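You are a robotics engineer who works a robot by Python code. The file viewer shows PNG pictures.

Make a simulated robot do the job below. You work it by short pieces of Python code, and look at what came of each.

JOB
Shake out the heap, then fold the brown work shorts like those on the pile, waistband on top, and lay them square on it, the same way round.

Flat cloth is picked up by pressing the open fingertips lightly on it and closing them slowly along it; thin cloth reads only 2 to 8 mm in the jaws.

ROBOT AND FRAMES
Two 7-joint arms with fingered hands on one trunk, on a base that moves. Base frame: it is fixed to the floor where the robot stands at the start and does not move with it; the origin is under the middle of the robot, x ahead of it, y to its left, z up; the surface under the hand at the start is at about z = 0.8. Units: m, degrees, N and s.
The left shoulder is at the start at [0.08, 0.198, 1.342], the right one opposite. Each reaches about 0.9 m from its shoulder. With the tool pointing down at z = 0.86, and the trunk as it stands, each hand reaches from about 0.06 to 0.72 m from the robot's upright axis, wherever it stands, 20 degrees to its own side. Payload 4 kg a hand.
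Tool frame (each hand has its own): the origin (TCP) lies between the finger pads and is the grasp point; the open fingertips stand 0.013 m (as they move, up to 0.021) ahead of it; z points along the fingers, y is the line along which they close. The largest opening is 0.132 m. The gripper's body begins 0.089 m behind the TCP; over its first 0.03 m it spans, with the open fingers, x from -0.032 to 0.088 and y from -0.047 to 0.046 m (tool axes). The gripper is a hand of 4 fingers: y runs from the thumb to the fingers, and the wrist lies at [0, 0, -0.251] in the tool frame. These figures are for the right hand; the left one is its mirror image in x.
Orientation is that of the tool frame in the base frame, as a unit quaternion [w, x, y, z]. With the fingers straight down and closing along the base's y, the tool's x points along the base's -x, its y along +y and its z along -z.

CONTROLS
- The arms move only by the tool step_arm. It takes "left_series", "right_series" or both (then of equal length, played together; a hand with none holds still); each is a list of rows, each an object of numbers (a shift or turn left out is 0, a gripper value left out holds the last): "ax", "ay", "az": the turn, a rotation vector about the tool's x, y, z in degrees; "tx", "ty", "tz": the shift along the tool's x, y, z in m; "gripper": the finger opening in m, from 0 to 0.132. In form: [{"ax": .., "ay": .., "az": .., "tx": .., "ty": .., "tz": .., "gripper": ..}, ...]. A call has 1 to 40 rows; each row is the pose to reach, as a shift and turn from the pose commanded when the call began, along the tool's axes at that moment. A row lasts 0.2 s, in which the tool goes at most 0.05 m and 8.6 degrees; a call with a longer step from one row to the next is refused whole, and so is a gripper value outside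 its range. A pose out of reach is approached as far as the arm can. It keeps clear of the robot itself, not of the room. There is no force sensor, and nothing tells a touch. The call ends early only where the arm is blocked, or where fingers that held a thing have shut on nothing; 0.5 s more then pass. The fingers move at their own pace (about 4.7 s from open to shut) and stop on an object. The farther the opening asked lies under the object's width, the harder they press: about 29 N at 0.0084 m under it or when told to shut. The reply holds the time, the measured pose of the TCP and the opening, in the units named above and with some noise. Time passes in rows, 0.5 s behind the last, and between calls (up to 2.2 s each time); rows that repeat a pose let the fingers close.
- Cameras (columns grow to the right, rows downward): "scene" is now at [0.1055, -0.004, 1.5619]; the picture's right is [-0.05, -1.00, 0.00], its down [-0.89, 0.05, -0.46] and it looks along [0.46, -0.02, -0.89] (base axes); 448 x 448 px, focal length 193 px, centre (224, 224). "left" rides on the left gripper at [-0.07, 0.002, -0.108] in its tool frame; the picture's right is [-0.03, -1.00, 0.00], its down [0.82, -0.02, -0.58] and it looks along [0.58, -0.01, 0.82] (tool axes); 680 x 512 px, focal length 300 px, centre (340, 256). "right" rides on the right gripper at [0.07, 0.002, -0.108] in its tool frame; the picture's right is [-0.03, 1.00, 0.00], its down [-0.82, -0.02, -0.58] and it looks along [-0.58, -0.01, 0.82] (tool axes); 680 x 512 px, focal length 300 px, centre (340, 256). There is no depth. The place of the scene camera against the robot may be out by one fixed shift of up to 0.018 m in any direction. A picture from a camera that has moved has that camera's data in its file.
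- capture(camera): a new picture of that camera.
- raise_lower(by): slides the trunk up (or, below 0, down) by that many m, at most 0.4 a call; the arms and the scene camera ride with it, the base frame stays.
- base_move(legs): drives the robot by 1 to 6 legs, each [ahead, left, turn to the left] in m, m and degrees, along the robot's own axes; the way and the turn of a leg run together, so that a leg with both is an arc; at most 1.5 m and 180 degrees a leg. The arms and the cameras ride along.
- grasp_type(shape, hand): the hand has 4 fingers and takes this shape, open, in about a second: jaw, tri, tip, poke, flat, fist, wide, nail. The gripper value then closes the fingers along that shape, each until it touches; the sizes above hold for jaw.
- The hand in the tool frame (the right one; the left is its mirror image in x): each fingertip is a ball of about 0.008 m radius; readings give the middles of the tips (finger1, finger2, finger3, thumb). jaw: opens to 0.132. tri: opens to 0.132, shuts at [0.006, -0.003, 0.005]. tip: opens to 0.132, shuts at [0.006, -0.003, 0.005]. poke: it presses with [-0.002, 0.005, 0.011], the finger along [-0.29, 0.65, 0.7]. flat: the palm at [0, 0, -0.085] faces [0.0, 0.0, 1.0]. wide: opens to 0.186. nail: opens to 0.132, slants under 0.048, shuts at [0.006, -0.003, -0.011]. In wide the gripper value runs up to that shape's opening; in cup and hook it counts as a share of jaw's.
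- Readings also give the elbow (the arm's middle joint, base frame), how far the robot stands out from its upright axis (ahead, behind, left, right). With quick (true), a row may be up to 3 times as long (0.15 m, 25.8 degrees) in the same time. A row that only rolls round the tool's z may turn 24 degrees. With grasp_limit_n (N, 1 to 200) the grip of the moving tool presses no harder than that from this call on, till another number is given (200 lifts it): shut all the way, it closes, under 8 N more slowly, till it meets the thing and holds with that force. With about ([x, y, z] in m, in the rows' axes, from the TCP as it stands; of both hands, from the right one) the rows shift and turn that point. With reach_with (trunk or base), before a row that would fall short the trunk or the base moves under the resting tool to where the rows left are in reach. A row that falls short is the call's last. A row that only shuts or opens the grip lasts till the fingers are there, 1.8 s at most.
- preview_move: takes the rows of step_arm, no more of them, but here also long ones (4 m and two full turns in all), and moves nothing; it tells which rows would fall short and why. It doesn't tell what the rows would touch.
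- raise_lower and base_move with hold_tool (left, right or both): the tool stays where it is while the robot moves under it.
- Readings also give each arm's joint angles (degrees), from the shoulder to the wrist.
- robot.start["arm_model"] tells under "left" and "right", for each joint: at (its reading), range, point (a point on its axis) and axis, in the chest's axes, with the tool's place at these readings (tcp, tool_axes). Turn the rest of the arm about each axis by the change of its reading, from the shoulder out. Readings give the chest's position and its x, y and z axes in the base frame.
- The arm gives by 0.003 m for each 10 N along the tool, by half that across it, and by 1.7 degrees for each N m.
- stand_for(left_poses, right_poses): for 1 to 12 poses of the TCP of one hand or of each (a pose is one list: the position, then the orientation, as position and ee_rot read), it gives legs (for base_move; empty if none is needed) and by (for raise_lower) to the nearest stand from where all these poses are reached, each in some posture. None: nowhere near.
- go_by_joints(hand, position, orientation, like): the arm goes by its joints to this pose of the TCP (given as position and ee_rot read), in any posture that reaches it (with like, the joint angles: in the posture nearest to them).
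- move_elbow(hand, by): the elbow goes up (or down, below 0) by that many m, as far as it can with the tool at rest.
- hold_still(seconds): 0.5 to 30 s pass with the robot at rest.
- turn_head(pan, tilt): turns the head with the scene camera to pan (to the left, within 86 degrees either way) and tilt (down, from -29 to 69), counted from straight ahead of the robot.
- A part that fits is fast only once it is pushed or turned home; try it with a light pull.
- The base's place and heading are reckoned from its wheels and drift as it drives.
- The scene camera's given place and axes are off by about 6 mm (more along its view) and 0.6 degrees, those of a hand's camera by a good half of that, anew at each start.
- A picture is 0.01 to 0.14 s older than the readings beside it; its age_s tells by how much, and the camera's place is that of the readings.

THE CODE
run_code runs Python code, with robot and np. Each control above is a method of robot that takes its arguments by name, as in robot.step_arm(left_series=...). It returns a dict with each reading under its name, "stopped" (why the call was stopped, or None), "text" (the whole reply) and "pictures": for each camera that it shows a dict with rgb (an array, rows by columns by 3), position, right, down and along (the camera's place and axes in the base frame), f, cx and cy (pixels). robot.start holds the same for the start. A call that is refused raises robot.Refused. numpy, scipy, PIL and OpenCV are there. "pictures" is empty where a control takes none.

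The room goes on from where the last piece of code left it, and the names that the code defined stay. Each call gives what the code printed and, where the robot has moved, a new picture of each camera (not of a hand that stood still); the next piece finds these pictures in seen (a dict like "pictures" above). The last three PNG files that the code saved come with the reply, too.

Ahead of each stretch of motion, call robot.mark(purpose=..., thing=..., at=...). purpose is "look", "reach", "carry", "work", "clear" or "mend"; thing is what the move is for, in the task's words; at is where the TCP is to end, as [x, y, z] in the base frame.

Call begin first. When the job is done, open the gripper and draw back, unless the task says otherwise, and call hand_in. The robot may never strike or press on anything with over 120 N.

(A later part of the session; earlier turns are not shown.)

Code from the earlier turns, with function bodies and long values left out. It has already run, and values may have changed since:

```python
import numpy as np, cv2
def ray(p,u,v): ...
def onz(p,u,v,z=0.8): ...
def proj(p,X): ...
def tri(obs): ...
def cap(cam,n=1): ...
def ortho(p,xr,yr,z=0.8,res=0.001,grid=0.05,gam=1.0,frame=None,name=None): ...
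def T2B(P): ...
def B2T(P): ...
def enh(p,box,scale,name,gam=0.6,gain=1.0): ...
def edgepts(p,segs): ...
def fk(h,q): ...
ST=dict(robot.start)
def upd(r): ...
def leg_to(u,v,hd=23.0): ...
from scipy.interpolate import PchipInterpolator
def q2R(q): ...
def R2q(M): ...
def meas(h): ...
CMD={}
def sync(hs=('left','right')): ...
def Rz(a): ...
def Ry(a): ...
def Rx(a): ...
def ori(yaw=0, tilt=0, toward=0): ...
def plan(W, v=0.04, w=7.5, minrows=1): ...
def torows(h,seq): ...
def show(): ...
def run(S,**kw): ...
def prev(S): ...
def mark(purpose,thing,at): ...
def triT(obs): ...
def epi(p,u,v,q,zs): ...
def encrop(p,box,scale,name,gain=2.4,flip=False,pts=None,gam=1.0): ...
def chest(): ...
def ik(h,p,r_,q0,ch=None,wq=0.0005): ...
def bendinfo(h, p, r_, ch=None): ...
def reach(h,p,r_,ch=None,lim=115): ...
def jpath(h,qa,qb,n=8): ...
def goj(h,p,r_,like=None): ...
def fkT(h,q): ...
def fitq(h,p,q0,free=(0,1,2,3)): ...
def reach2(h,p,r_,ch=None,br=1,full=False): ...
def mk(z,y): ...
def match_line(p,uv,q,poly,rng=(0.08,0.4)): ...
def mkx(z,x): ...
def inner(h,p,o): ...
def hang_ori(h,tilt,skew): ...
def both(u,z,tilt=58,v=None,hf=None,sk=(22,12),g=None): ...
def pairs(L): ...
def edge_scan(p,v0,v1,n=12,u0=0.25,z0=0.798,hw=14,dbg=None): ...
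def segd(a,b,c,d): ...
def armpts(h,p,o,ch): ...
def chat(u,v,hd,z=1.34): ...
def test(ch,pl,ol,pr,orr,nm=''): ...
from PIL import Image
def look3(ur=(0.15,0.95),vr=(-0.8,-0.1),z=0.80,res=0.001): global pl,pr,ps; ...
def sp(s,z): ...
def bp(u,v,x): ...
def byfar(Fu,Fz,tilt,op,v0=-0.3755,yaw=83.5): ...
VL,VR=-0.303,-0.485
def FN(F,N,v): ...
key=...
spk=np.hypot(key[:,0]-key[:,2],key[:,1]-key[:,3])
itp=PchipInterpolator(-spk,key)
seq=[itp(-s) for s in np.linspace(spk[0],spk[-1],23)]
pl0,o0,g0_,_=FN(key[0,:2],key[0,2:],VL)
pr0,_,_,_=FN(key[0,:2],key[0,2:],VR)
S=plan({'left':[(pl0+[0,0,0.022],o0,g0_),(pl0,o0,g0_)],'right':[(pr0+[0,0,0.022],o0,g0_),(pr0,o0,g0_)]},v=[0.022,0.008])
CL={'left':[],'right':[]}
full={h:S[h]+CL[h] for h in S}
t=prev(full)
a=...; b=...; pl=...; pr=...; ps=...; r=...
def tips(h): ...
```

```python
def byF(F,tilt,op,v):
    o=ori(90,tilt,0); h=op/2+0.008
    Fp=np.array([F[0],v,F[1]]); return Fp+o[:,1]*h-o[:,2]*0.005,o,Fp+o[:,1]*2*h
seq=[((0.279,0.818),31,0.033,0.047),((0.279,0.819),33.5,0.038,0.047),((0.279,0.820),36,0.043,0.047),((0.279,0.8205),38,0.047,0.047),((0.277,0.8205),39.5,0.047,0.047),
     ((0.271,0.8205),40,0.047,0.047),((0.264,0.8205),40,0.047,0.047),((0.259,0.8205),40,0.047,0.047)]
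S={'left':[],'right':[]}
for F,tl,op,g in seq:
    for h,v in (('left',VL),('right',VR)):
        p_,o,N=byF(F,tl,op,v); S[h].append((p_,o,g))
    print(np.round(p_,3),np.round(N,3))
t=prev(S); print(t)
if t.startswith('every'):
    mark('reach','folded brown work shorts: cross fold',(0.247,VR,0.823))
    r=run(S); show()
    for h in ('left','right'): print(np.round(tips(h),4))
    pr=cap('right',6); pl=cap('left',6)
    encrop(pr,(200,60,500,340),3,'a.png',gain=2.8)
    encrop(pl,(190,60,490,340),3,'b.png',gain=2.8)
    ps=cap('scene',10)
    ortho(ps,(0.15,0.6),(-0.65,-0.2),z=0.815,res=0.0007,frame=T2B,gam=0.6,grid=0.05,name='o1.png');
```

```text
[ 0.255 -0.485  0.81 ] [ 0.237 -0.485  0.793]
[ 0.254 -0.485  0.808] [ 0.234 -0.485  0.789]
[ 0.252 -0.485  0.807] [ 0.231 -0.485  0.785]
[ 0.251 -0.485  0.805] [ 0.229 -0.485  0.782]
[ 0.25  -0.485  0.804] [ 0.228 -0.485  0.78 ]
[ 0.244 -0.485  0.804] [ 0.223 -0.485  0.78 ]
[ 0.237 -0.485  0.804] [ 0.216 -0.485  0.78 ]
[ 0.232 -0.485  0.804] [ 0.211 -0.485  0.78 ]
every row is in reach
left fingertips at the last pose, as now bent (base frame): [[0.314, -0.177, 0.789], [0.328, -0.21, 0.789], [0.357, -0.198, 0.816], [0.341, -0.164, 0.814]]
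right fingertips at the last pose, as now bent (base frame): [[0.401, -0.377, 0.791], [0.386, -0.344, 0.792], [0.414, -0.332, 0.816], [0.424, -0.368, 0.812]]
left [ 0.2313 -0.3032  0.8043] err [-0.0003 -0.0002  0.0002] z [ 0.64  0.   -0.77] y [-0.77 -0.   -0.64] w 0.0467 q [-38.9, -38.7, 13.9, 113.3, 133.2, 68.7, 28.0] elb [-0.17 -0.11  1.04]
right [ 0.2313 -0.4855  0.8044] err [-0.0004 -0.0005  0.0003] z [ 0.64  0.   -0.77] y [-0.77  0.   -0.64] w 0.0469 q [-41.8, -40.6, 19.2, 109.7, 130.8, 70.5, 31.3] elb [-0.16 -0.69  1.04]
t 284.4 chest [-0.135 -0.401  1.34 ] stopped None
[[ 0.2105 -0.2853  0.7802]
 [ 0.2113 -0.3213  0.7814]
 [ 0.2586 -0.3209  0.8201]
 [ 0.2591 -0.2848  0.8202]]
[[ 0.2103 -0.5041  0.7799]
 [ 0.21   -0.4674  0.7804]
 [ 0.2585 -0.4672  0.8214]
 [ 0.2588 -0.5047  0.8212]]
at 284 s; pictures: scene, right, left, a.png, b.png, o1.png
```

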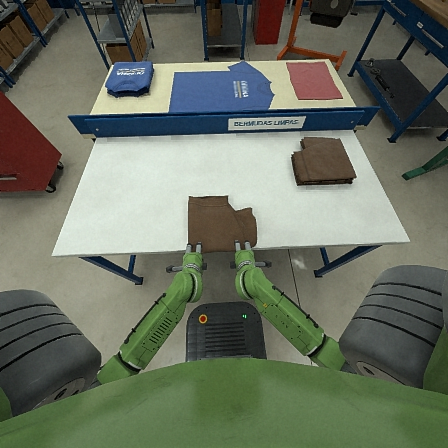

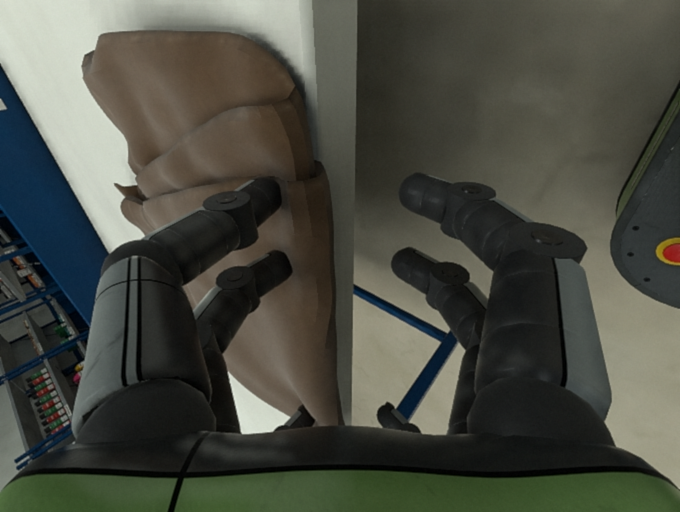

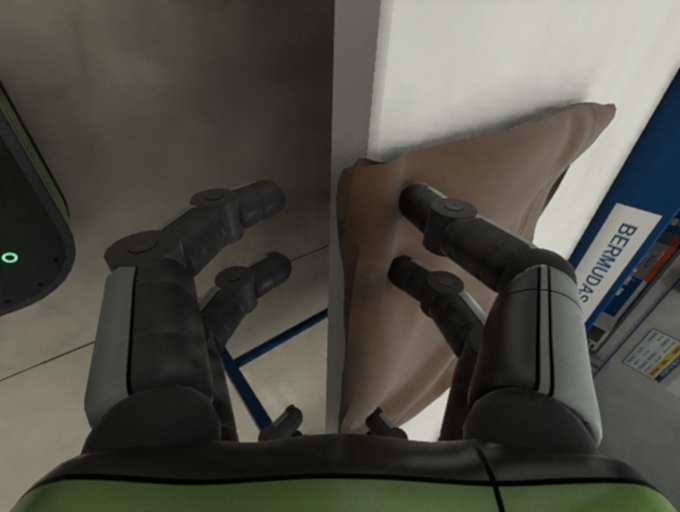

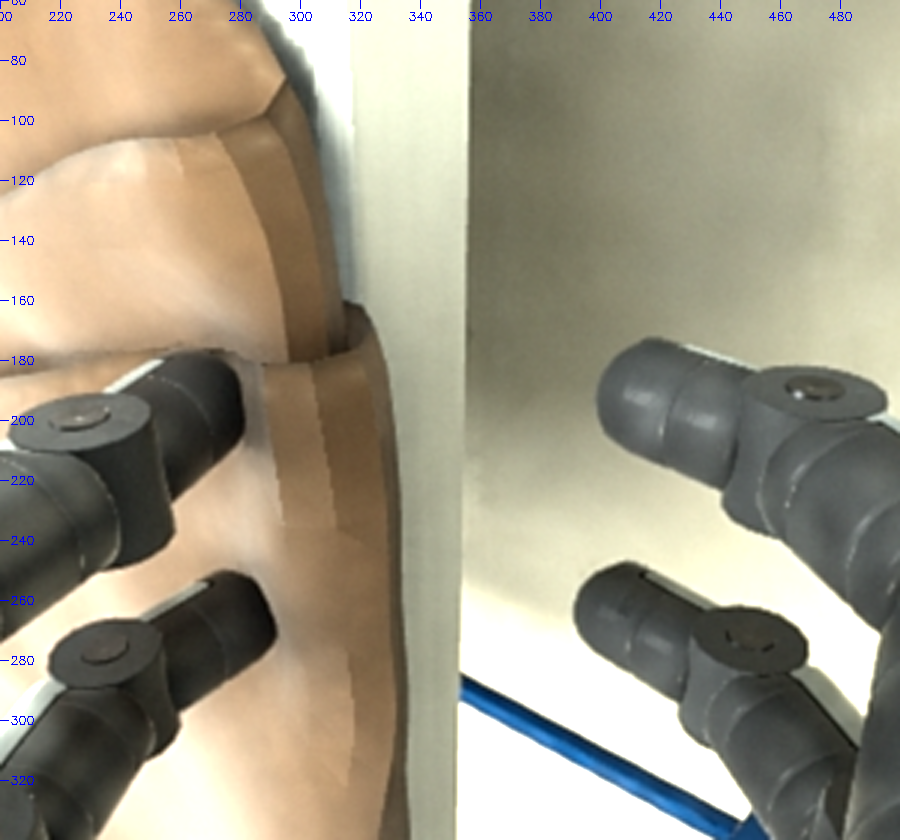

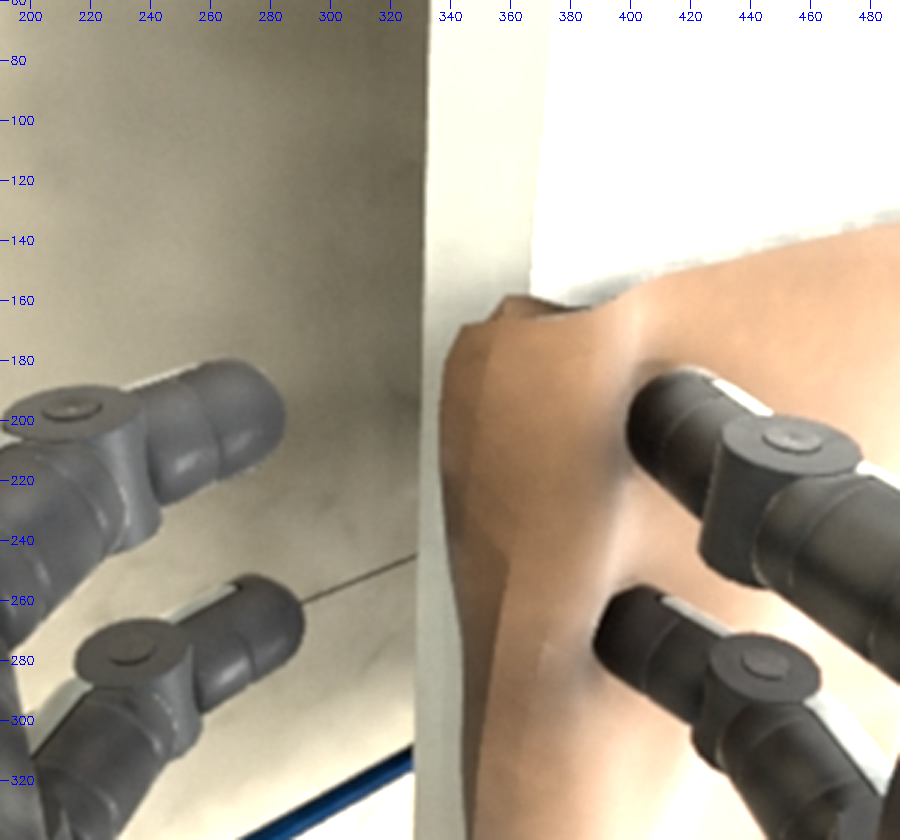

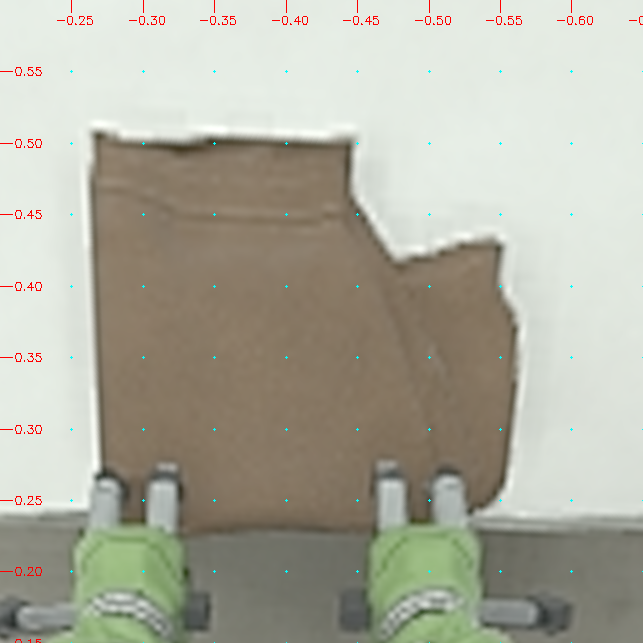

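```python
seq=[(0.260,0.828),(0.270,0.829),(0.276,0.823),(0.276,0.8175),(0.271,0.817),(0.264,0.817),(0.257,0.817)]
S={'left':[],'right':[]}
for F in seq:
    for h,v,dz in (('left',VL,0),('right',VR,0.0005)):
        Fx=(F[0]-(0.003 if (h=='left' and F[0]>0.268) else 0),F[1]+dz)
        p_,o,N=byF(Fx,40,0.047,v); S[h].append((p_,o,0.047))
    print(np.round(p_,3),np.round(N,3))
r=run(S); show()
for h in ('left','right'): print(np.round(tips(h),4))
pr=cap('right',6); pl=cap('left',6)
encrop(pr,(200,60,500,340),3,'a.png',gain=2.8)
encrop(pl,(190,60,490,340),3,'b.png',gain=2.8)
ps=cap('scene',10)
ortho(ps,(0.15,0.6),(-0.65,-0.2),z=0.815,res=0.0007,frame=T2B,gam=0.6,grid=0.05,name='o1.png');
```

```text
[ 0.233 -0.485  0.812] [ 0.212 -0.485  0.788]
[ 0.243 -0.485  0.813] [ 0.222 -0.485  0.789]
[ 0.249 -0.485  0.807] [ 0.228 -0.485  0.783]
[ 0.249 -0.485  0.802] [ 0.228 -0.485  0.778]
[ 0.244 -0.485  0.801] [ 0.223 -0.485  0.777]
[ 0.237 -0.485  0.801] [ 0.216 -0.485  0.777]
[ 0.23  -0.485  0.801] [ 0.209 -0.485  0.777]
left [ 0.2296 -0.3033  0.8006] err [-0.     -0.0003  0.    ] z [ 0.64 -0.   -0.77] y [-0.77 -0.   -0.64] w 0.0471 q [-39.3, -38.7, 13.6, 112.8, 132.9, 68.1, 29.1] elb [-0.17 -0.11  1.04]
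right [ 0.2289 -0.4858  0.8018] err [-0.0008 -0.0008  0.0007] z [ 0.64  0.   -0.77] y [-0.77 -0.   -0.64] w 0.0472 q [-42.2, -40.8, 18.9, 109.5, 130.6, 70.0, 32.3] elb [-0.16 -0.69  1.04]
t 286.3 chest [-0.135 -0.401  1.34 ] stopped None
[[ 0.2088 -0.2855  0.7765]
 [ 0.2096 -0.3215  0.7777]
 [ 0.2581 -0.3218  0.8179]
 [ 0.2574 -0.285   0.8165]]
[[ 0.2079 -0.5045  0.7773]
 [ 0.2075 -0.4678  0.7778]
 [ 0.2561 -0.4675  0.8188]
 [ 0.2564 -0.505   0.8186]]
at 286 s; pictures: scene, left, a.png, b.png, o1.png
```

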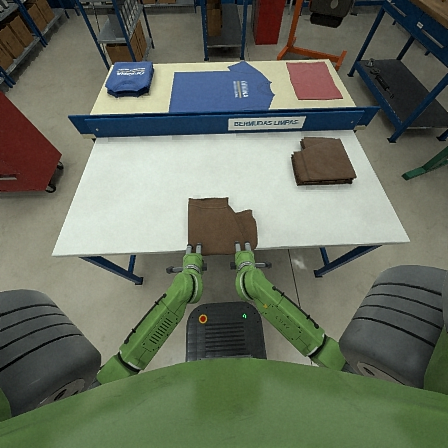

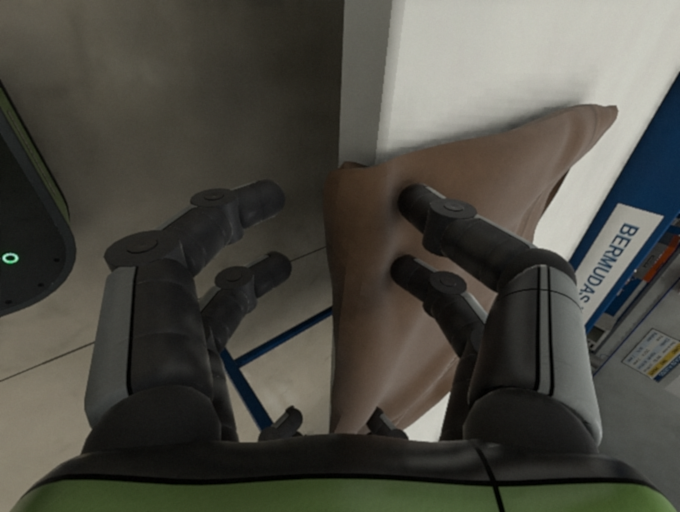

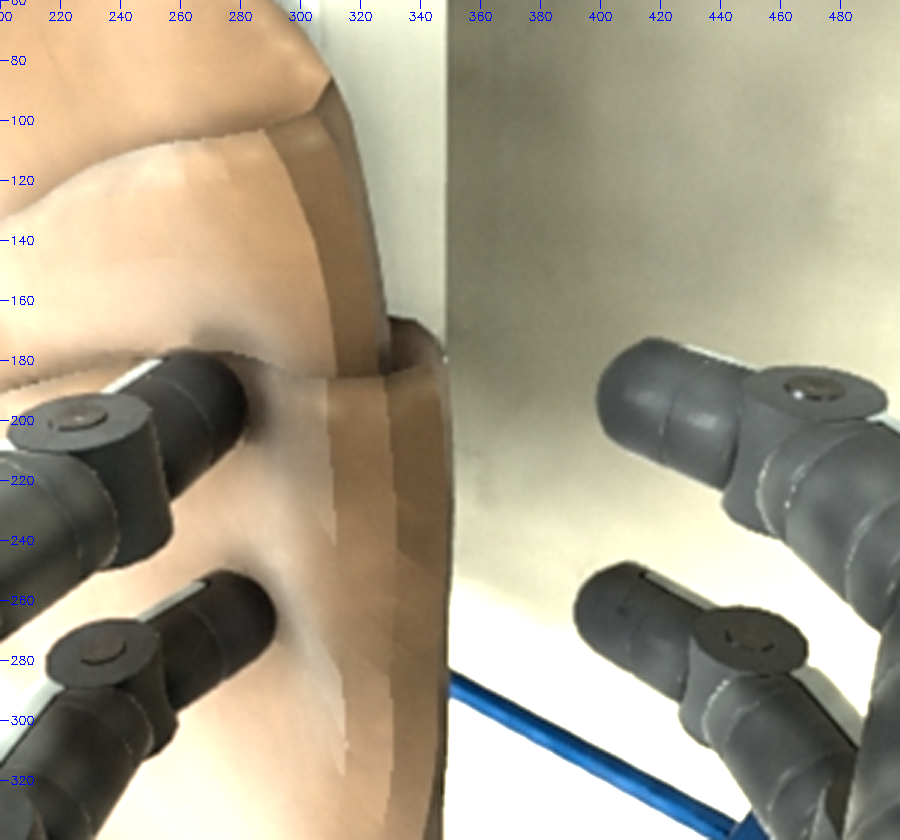

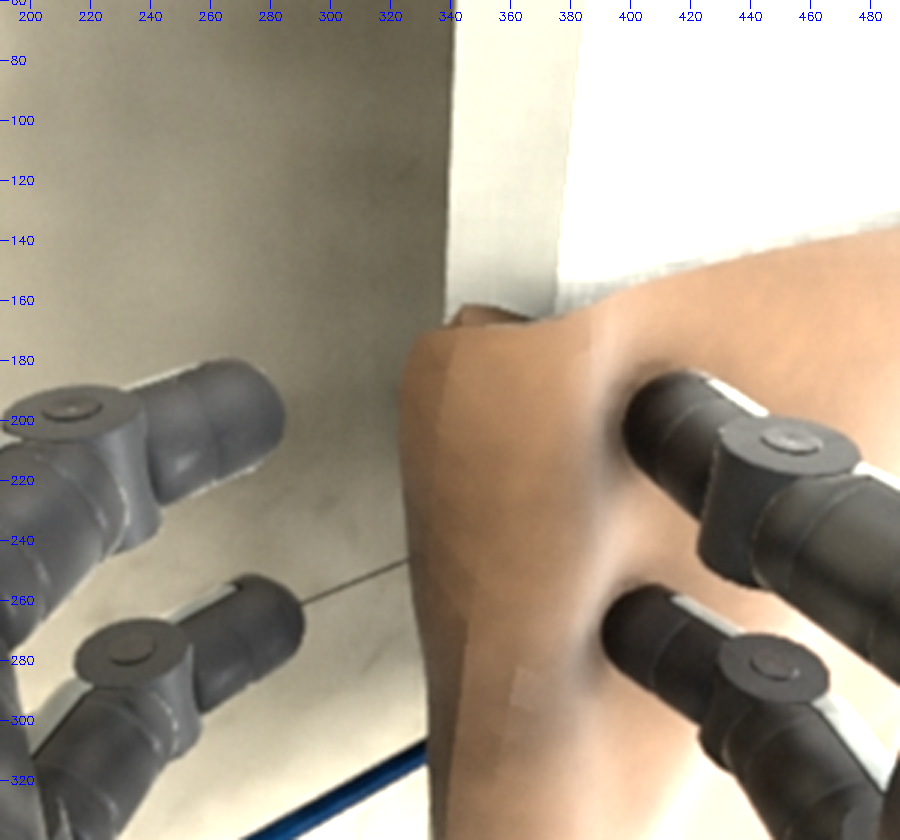

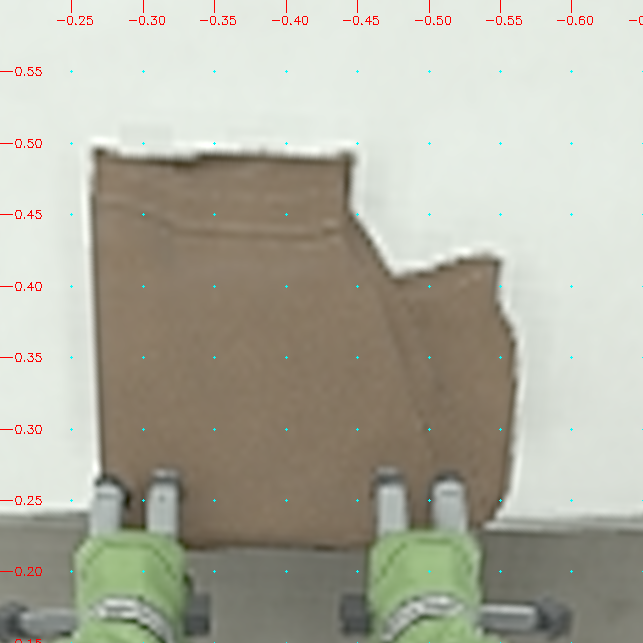

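```python
S={'left':[],'right':[]}
ops=[0.0415,0.036,0.0305,0.025,0.0195,0.014,0.008,0.0,0.0,0.0]
for i,op in enumerate(ops):
    ope=max(op,0.004); f=(0.047-ope)/0.043
    F=(0.257-0.002*f,0.8175+0.009*f**1.5)
    for h,v in (('left',VL),('right',VR)):
        p_,o,N=byF(F,40,ope,v); S[h].append((p_,o,op))
    print(np.round(p_,3),np.round(N,3))
r=run(S); show()
for h in ('left','right'): print(np.round(tips(h),4))
pr=cap('right',6); pl=cap('left',6)
encrop(pr,(200,30,500,340),3,'a.png',gain=2.8)
encrop(pl,(190,60,490,340),3,'b.png',gain=2.8)
ps=cap('scene',10)
ortho(ps,(0.15,0.6),(-0.65,-0.2),z=0.815,res=0.0007,frame=T2B,gam=0.6,grid=0.05,name='o1.png');
```

```text
[ 0.232 -0.485  0.803] [ 0.213 -0.485  0.781]
[ 0.233 -0.485  0.806] [ 0.217 -0.485  0.785]
[ 0.235 -0.485  0.809] [ 0.221 -0.485  0.79 ]
[ 0.237 -0.485  0.811] [ 0.225 -0.485  0.794]
[ 0.239 -0.485  0.815] [ 0.229 -0.485  0.799]
[ 0.241 -0.485  0.818] [ 0.232 -0.485  0.804]
[ 0.243 -0.485  0.821] [ 0.237 -0.485  0.81 ]
[ 0.244 -0.485  0.824] [ 0.24  -0.485  0.814]
[ 0.244 -0.485  0.824] [ 0.24  -0.485  0.814]
[ 0.244 -0.485  0.824] [ 0.24  -0.485  0.814]
left [ 0.2435 -0.3032  0.824 ] err [-0.0007 -0.0002  0.0001] z [ 0.64  0.   -0.77] y [-0.77 -0.   -0.64] w 0.0177 q [-36.3, -38.6, 16.3, 114.9, 134.6, 71.7, 22.2] elb [-0.17 -0.12  1.04]
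right [ 0.2432 -0.4856  0.8243] err [-0.0009 -0.0006  0.0004] z [ 0.64  0.   -0.77] y [-0.77  0.   -0.64] w 0.0163 q [-39.1, -40.7, 21.5, 111.3, 132.4, 73.0, 25.6] elb [-0.15 -0.68  1.04]
t 288.4 chest [-0.135 -0.401  1.34 ] stopped None
[[ 0.2381 -0.2858  0.8197]
 [ 0.2389 -0.3215  0.8203]
 [ 0.2553 -0.3215  0.8303]
 [ 0.253  -0.2847  0.8281]]
[[ 0.2389 -0.5037  0.8201]
 [ 0.2378 -0.4676  0.82  ]
 [ 0.2545 -0.4678  0.8293]
 [ 0.2541 -0.5043  0.8293]]
at 290 s; pictures: scene, right, left, a.png, b.png, o1.png
```

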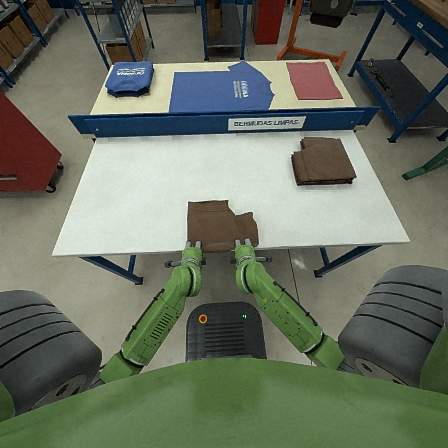

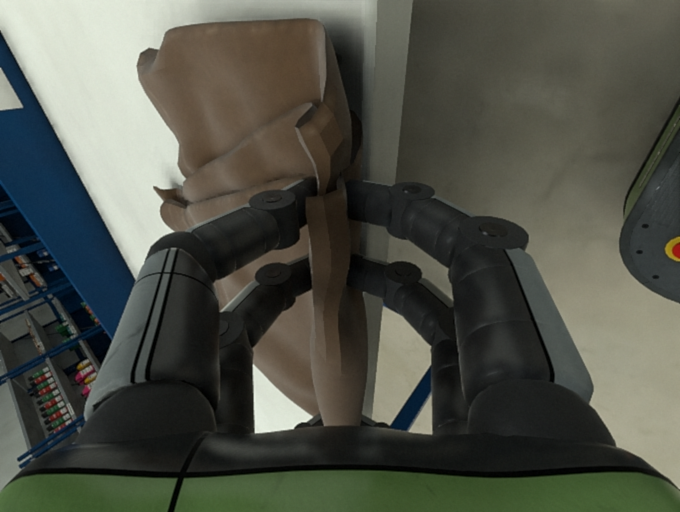

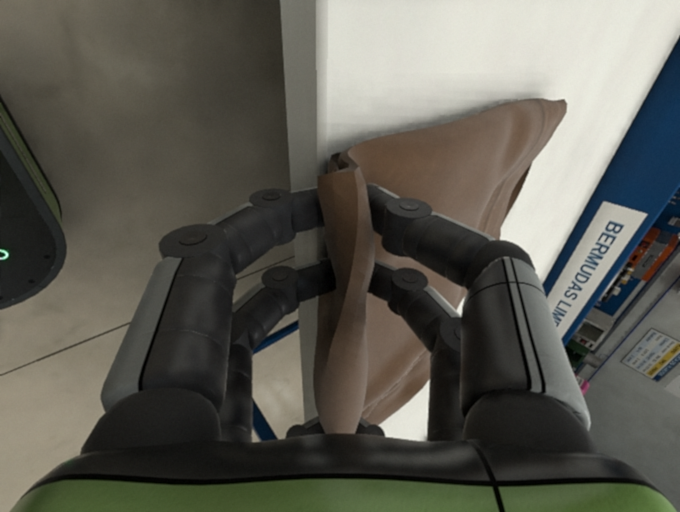

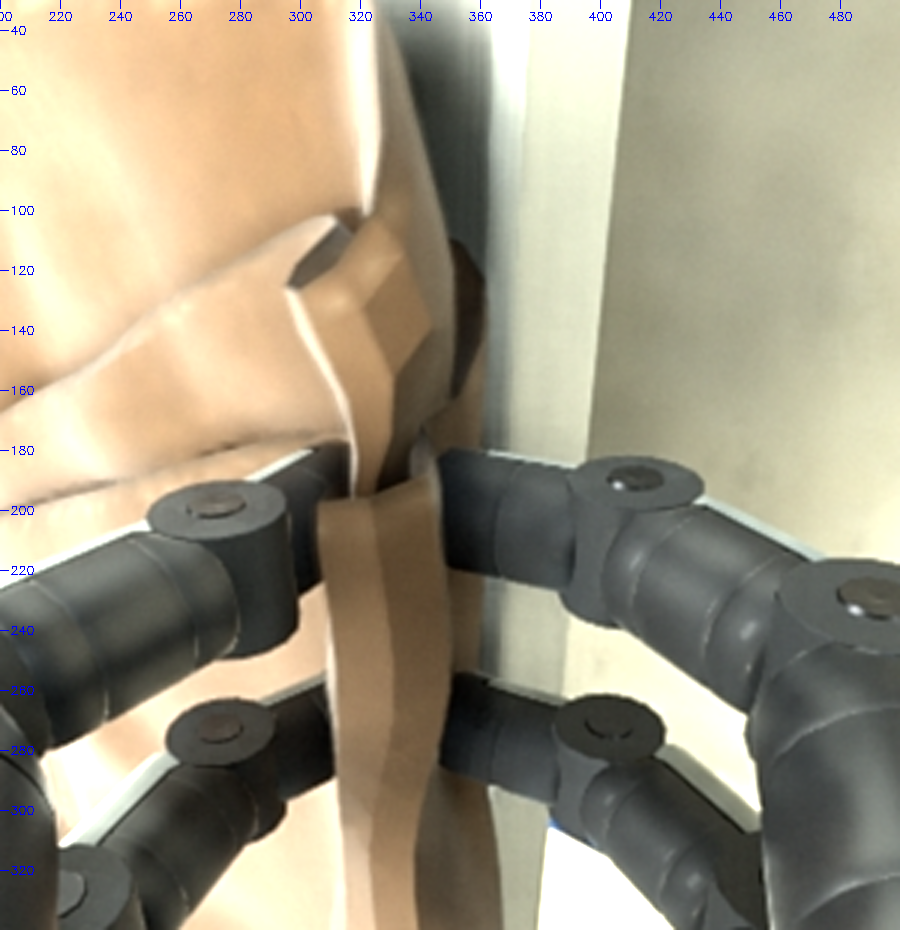

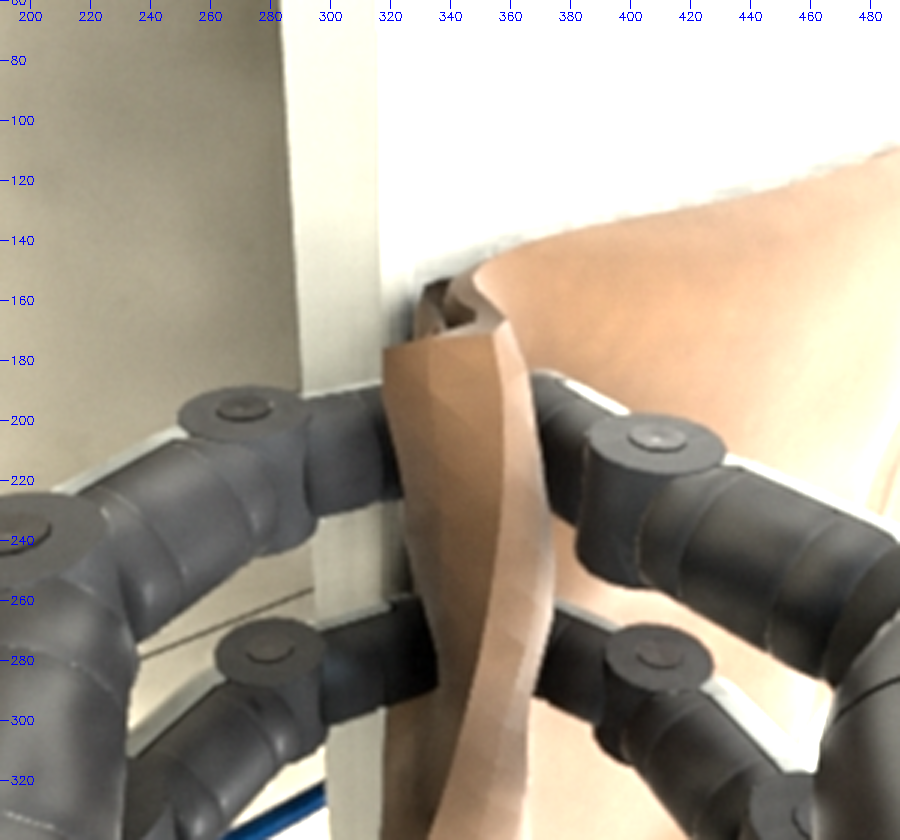

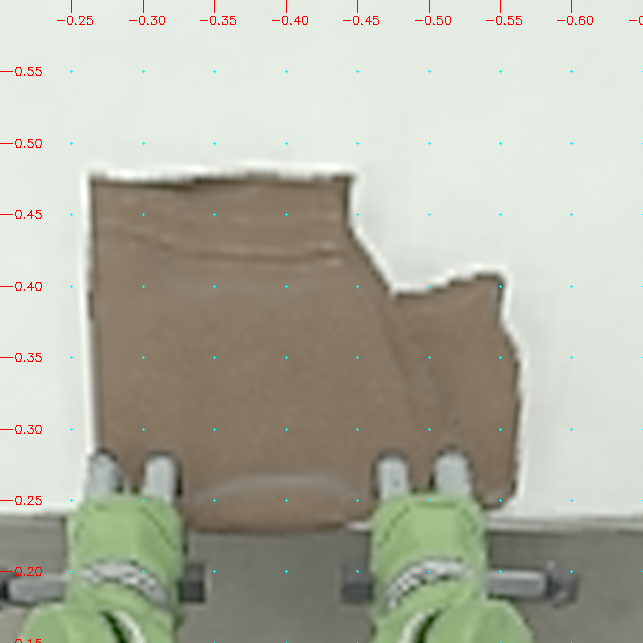

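```python
robot.mark(purpose='look',thing='floor on the way to the pile',at=[float(x) for x in T2B(CMD['right'][0])])
r=upd(robot.turn_head(pan=-62,tilt=45))
ph=cap('scene',8)
Image.fromarray((255*(ph['f32']/255)**0.7).astype(np.uint8)).resize((896,896),Image.LANCZOS).save('s.png')
ortho(ph,(-1.0,1.8),(-3.0,-0.4),z=0.0,res=0.003,frame=T2B,gam=0.7,grid=0.2,name='o2.png');
```

```text
at 291 s; pictures: scene, s.png, o2.png
```

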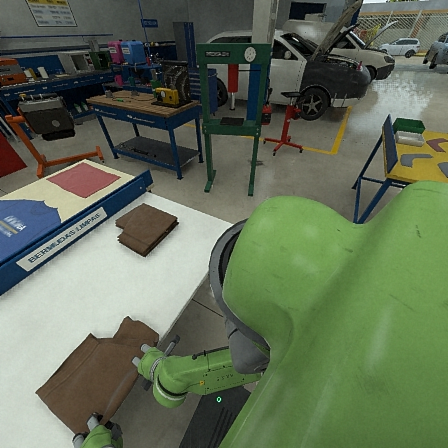

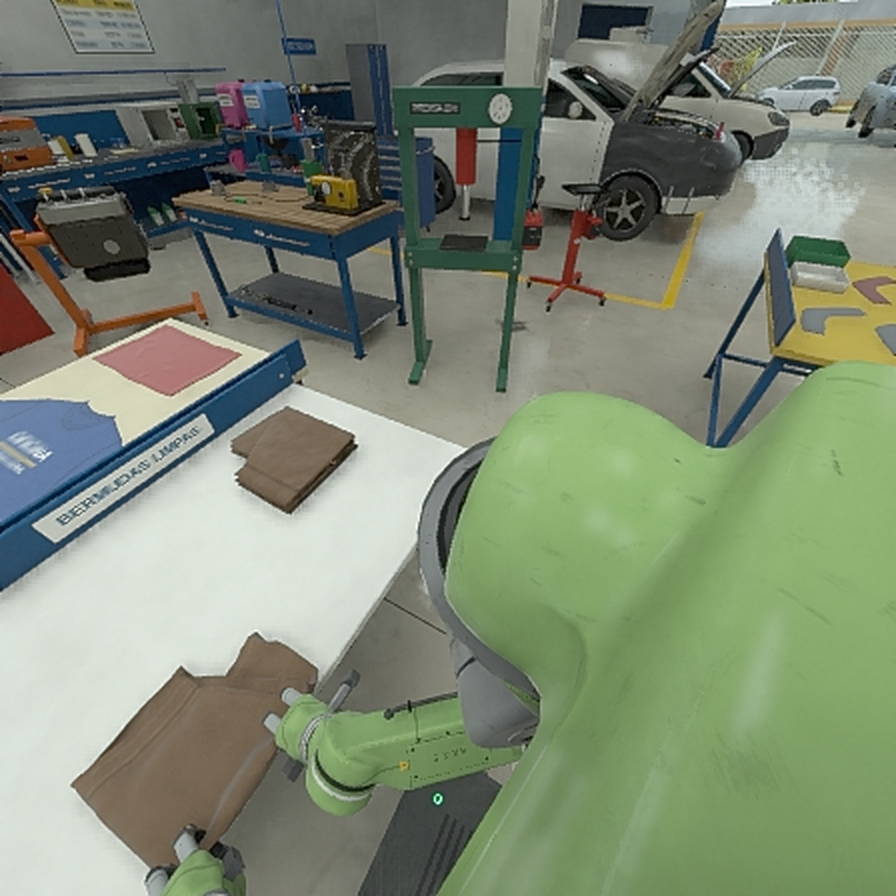

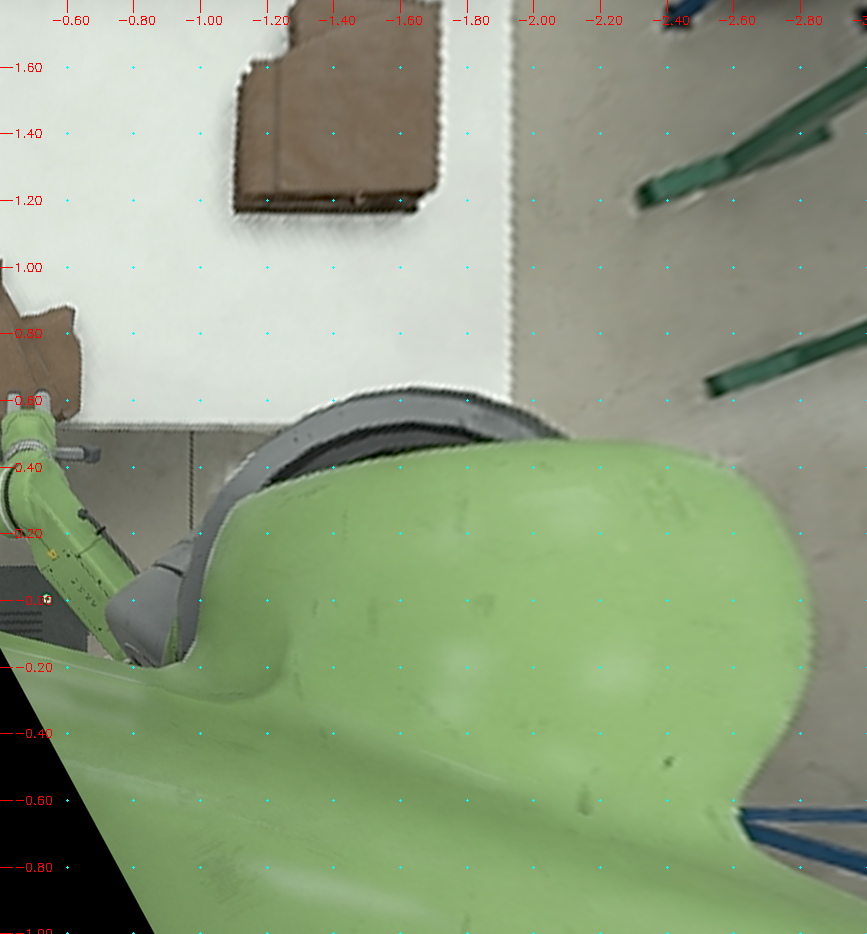

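```python
r=upd(robot.turn_head(pan=-3,tilt=58))
W={h:[((0.295,v,0.915),ori(90,40,0),None),((0.355,v,1.03),ori(90,43,0),None),((0.375,v,1.135),ori(90,46,0),None)] for h,v in (('left',VL),('right',VR))}
for i in range(3): test(chest(),W['left'][i][0],W['left'][i][1],W['right'][i][0],W['right'][i][1])
S=plan(W,v=[0.022,0.026,0.018],w=6)
t=prev(S); print(len(S['left']),t)
if t.startswith('every'):
    mark('carry','folded brown work shorts',(0.375,VR,1.135))
    r=run(S); show()
    pr=cap('right',4); pl=cap('left',4); ps=cap('scene',8)
    Image.fromarray((255*(np.vstack([pl['f32'],pr['f32']])/255)**0.55).astype(np.uint8)).save('h.png')
    encrop(ps,(150,130,300,280),6,'c.png',gain=2.2)
```

```text
L 28.3 1.03 [-28. -35.  28. 118. 136.  89.   0.] wristL [ 0.27  0.1  -0.23] R 30.2 1.03 0.32 [-31. -35.  29. 117. 133.  91.   3.] clear 0.182
 L 34.0 1.04 [-23. -30.  48. 112. 130. 108. -17.] wristL [ 0.32  0.1  -0.13] R 35.9 1.05 0.293 [-25. -31.  51. 109. 129. 108. -15.] clear 0.182
 L 35.4 1.07 [-22. -25.  65. 105. 120. 125. -31.] wristL [ 0.33  0.1  -0.03] R 35.4 1.07 0.276 [-24. -25.  65. 104. 118. 125. -30.] clear 0.182
16 every row is in reach
left fingertips at the last pose, as now bent (base frame): [[0.452, -0.119, 1.131], [0.466, -0.152, 1.131], [0.481, -0.146, 1.143], [0.465, -0.113, 1.142]]
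right fingertips at the last pose, as now bent (base frame): [[0.537, -0.32, 1.131], [0.523, -0.287, 1.13], [0.537, -0.281, 1.142], [0.551, -0.315, 1.142]]
left [ 0.3746 -0.3039  1.1357] err [-0.0004 -0.0009  0.0007] z [ 0.72  0.   -0.69] y [-0.69  0.   -0.72] w 0.0169 q [-22.7, -21.7, 60.4, 108.2, 117.6, 128.5, -33.8] elb [ 0.01 -0.23  1.08]
right [ 0.3735 -0.4857  1.1357] err [-0.0015 -0.0007  0.0007] z [ 0.72  0.   -0.7 ] y [-0.7  -0.   -0.72] w 0.0161 q [-24.0, -25.2, 65.3, 104.8, 118.0, 126.3, -30.6] elb [ 0.01 -0.57  1.08]
t 297.3 chest [-0.133 -0.401  1.34 ] stopped None
at 300 s; pictures: scene, right, left, h.png, c.png
```

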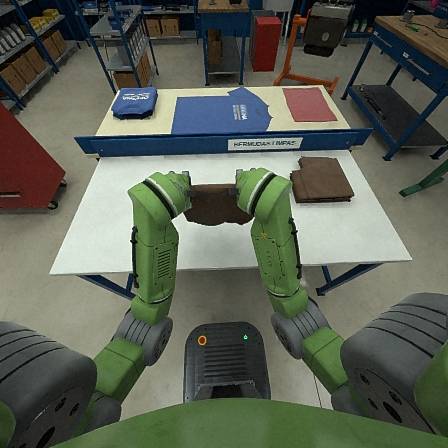

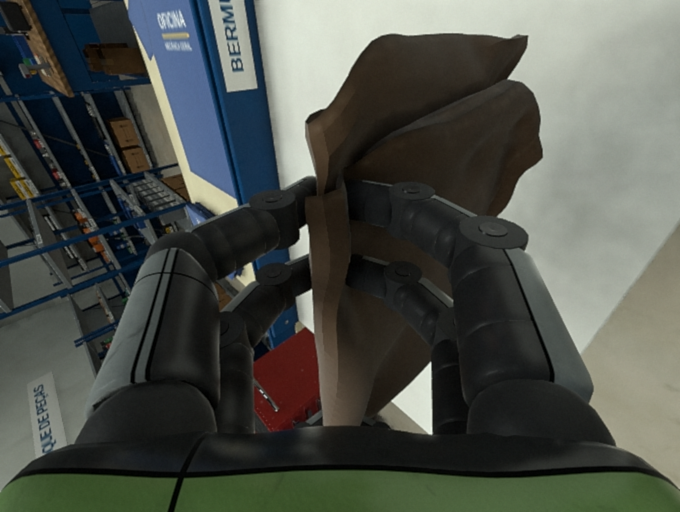

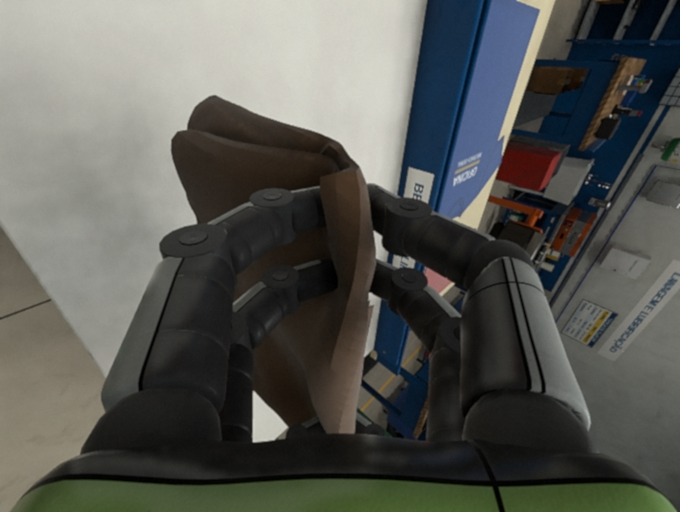

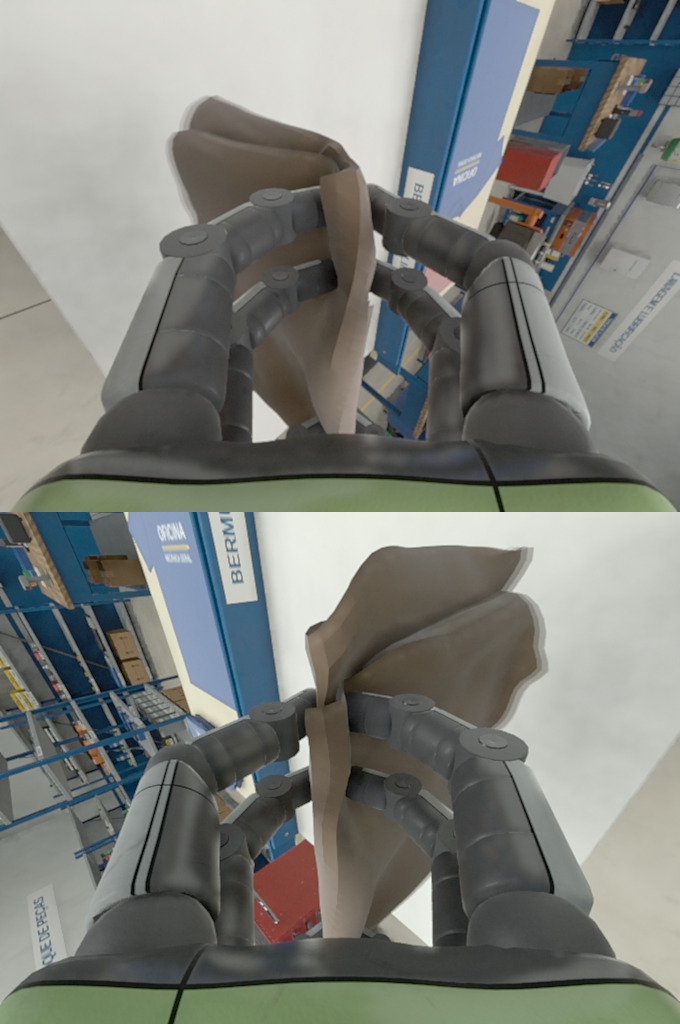

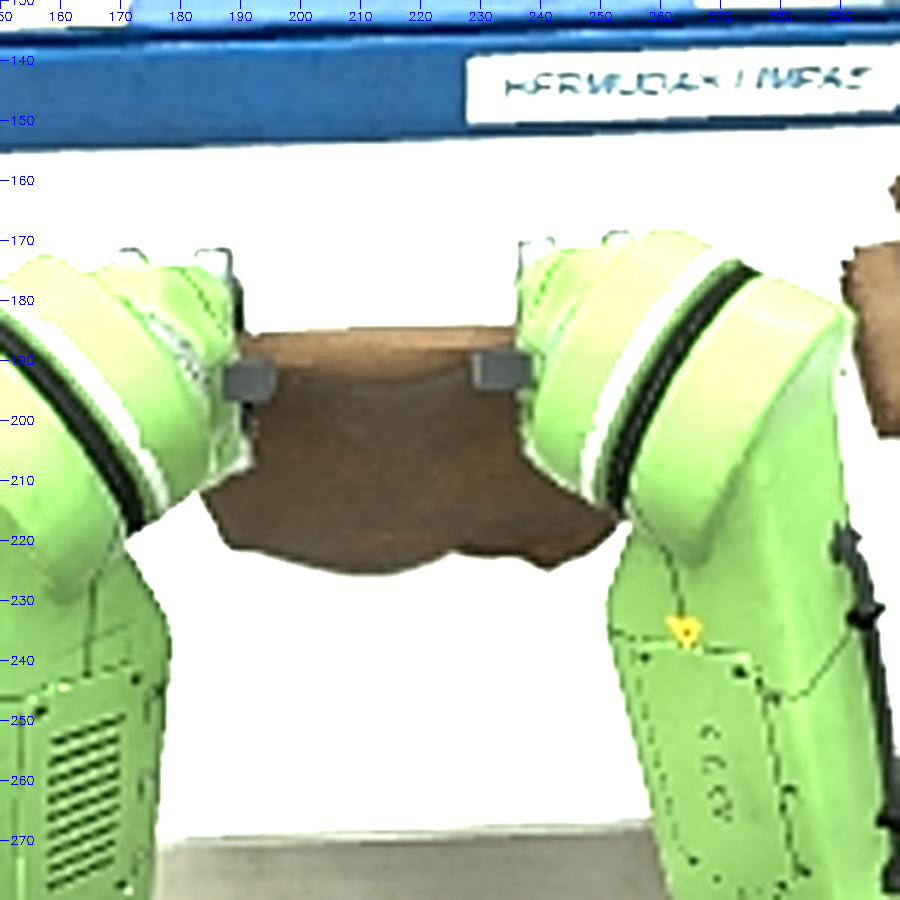

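```python
legs=[[0.0,-0.80,0.0],[0.0,-0.602,89.8],[0.045,-0.44,0.0]]
# check the end pose of the legs
x,y,h=ST['robot x, y, heading']; P=np.array([x,y]); H=np.radians(h)
for a,l,tn in legs:
    for k in range(100):
        th=np.radians(tn)/100; Hm=H+th/2; P=P+np.array([[np.cos(Hm),-np.sin(Hm)],[np.sin(Hm),np.cos(Hm)]])@np.array([a,l])/100; H+=th
    print(np.round(B2T([*P,0])[:2],3),round(np.degrees(H)-23,1))
mark('carry','folded brown work shorts',(0.777,-1.03,1.135))
r=upd(robot.base_move(legs=legs)); sync(); show()
print(ST['robot x, y, heading'],np.round(B2T([*ST['robot x, y, heading'][:2],0]),3))
ps=cap('scene',8); pr=cap('right',2); pl=cap('left',2)
Image.fromarray((255*(ps['f32']/255)**0.7).astype(np.uint8)).resize((896,896),Image.LANCZOS).save('s.png')
ortho(ps,(0.15,1.1),(-1.4,-0.5),z=0.842,res=0.001,frame=T2B,gam=0.6,grid=0.05,name='o1.png');
```

```text
[-0.131 -1.203] 0.2
[ 0.254 -1.585] 90.0
[ 0.694 -1.54 ] 90.0
left [ 0.649  -1.0739  1.1357] err [0. 0. 0.] z [ 0.07  0.72 -0.69] y [-0.06 -0.69 -0.72] w 0.0165 q [-22.7, -21.8, 60.4, 108.3, 117.6, 128.4, -33.8] elb [ 0.54 -1.43  1.08]
right [ 0.8303 -1.0913  1.1358] err [0. 0. 0.] z [ 0.07  0.71 -0.7 ] y [-0.07 -0.69 -0.72] w 0.0151 q [-23.9, -25.1, 65.2, 104.8, 118.0, 126.2, -30.5] elb [ 0.88 -1.47  1.08]
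t 310.9 chest [ 0.697 -1.588  1.34 ] stopped None
[1.2657, -1.1873, 108.1] [ 0.701 -1.587  0.   ]
at 312 s; pictures: scene, right, left, s.png, o1.png
```

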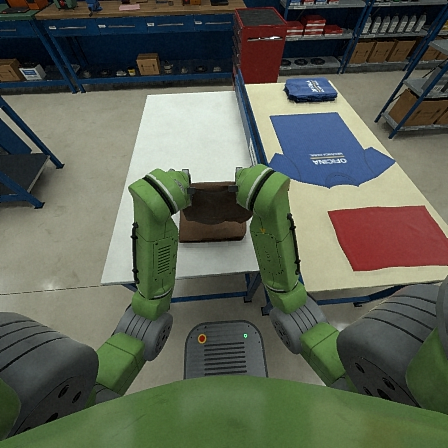

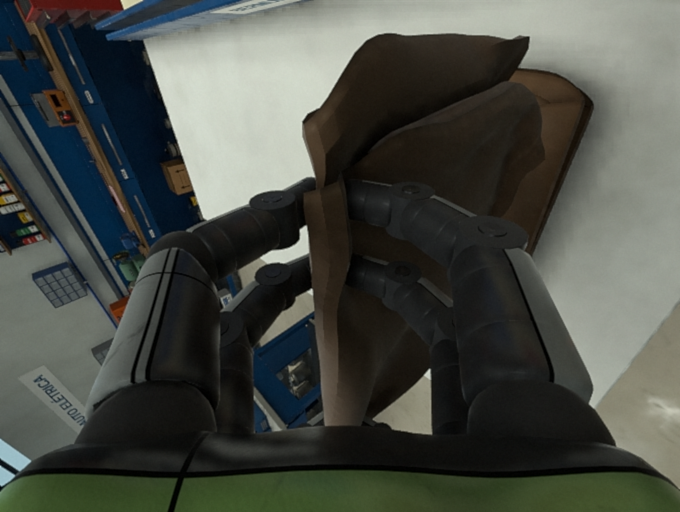

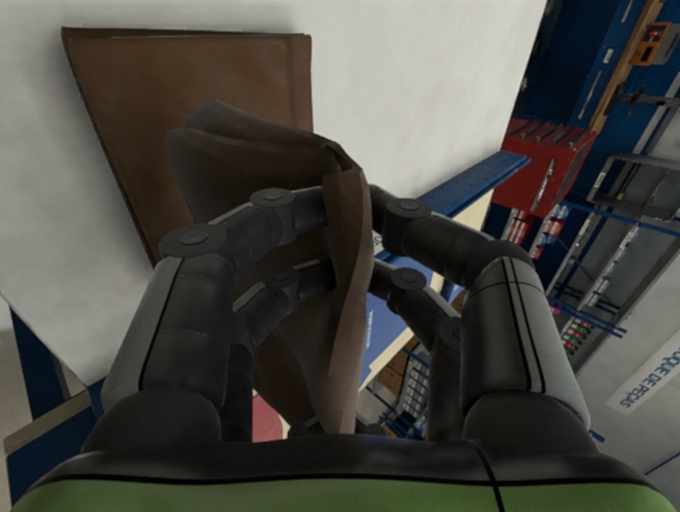

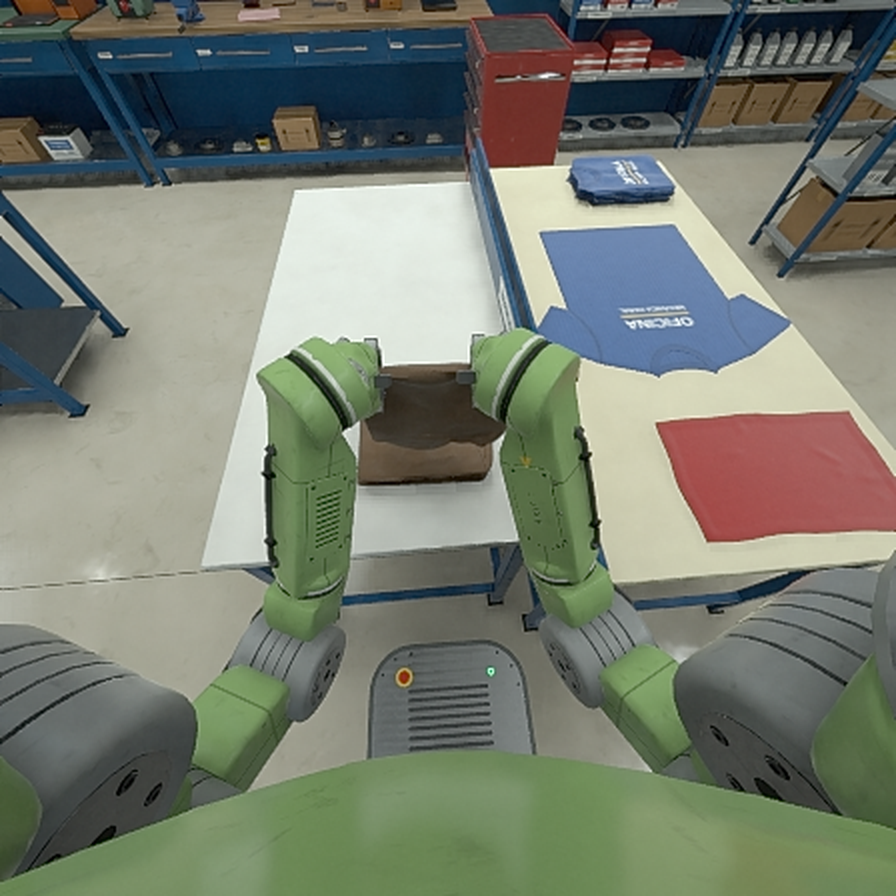

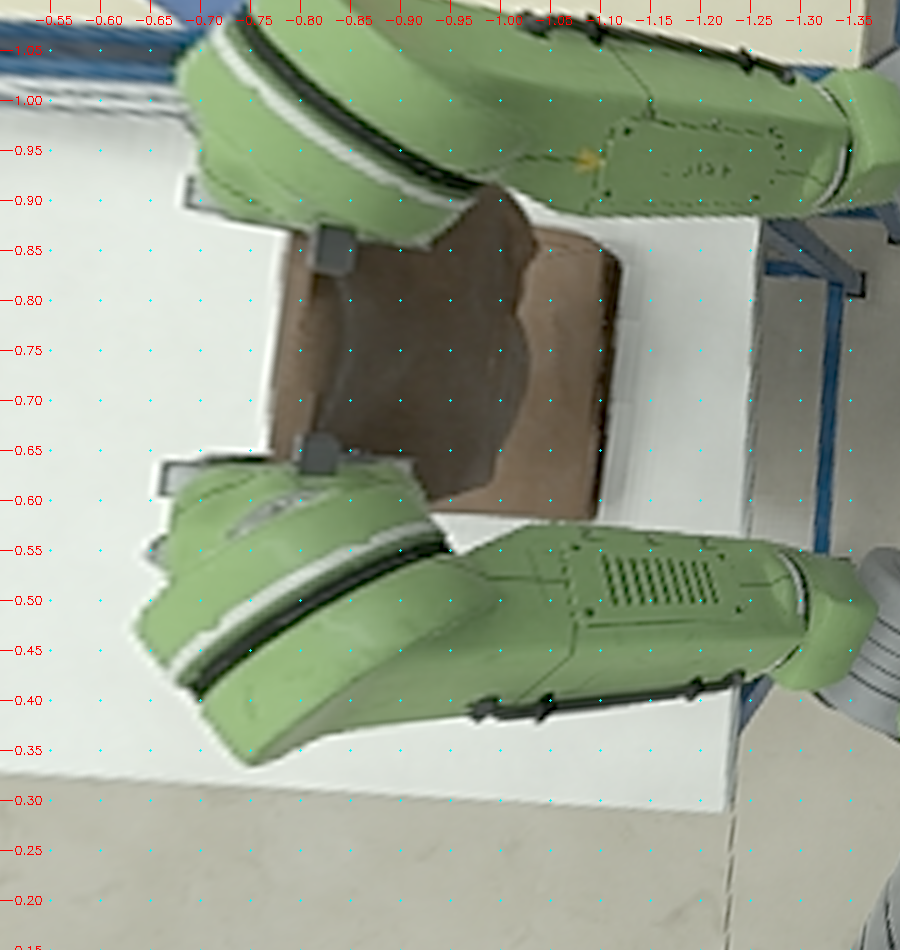

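```python
ps=cap('scene',12); pr=cap('right',8); pl=cap('left',8)
P0=dict(s=ps,l=pl,r=pr)
a=ortho(pl,(0.52,0.92),(-1.16,-0.76),z=0.842,res=0.0007,frame=T2B,gam=0.5,grid=0.05)
b=ortho(pr,(0.52,0.92),(-1.16,-0.76),z=0.842,res=0.0007,frame=T2B,gam=0.5,grid=0.05)
Image.fromarray(np.hstack([a,b])).save('o2.png')
encrop(pl,(40,10,340,130),3.5,'a.png',gain=3.2)
encrop(ps,(165,205,265,255),10,'c.png',gain=2.6)
print(np.round(B2T(pl['position']),3),np.round(B2T(pr['position']),3),np.round(B2T(ps['position']),3))
```

```text
[ 0.573 -1.147  1.21 ] [ 0.895 -1.177  1.209] [ 0.714 -1.477  1.566]
at 312 s; pictures: o2.png, a.png, c.png
```

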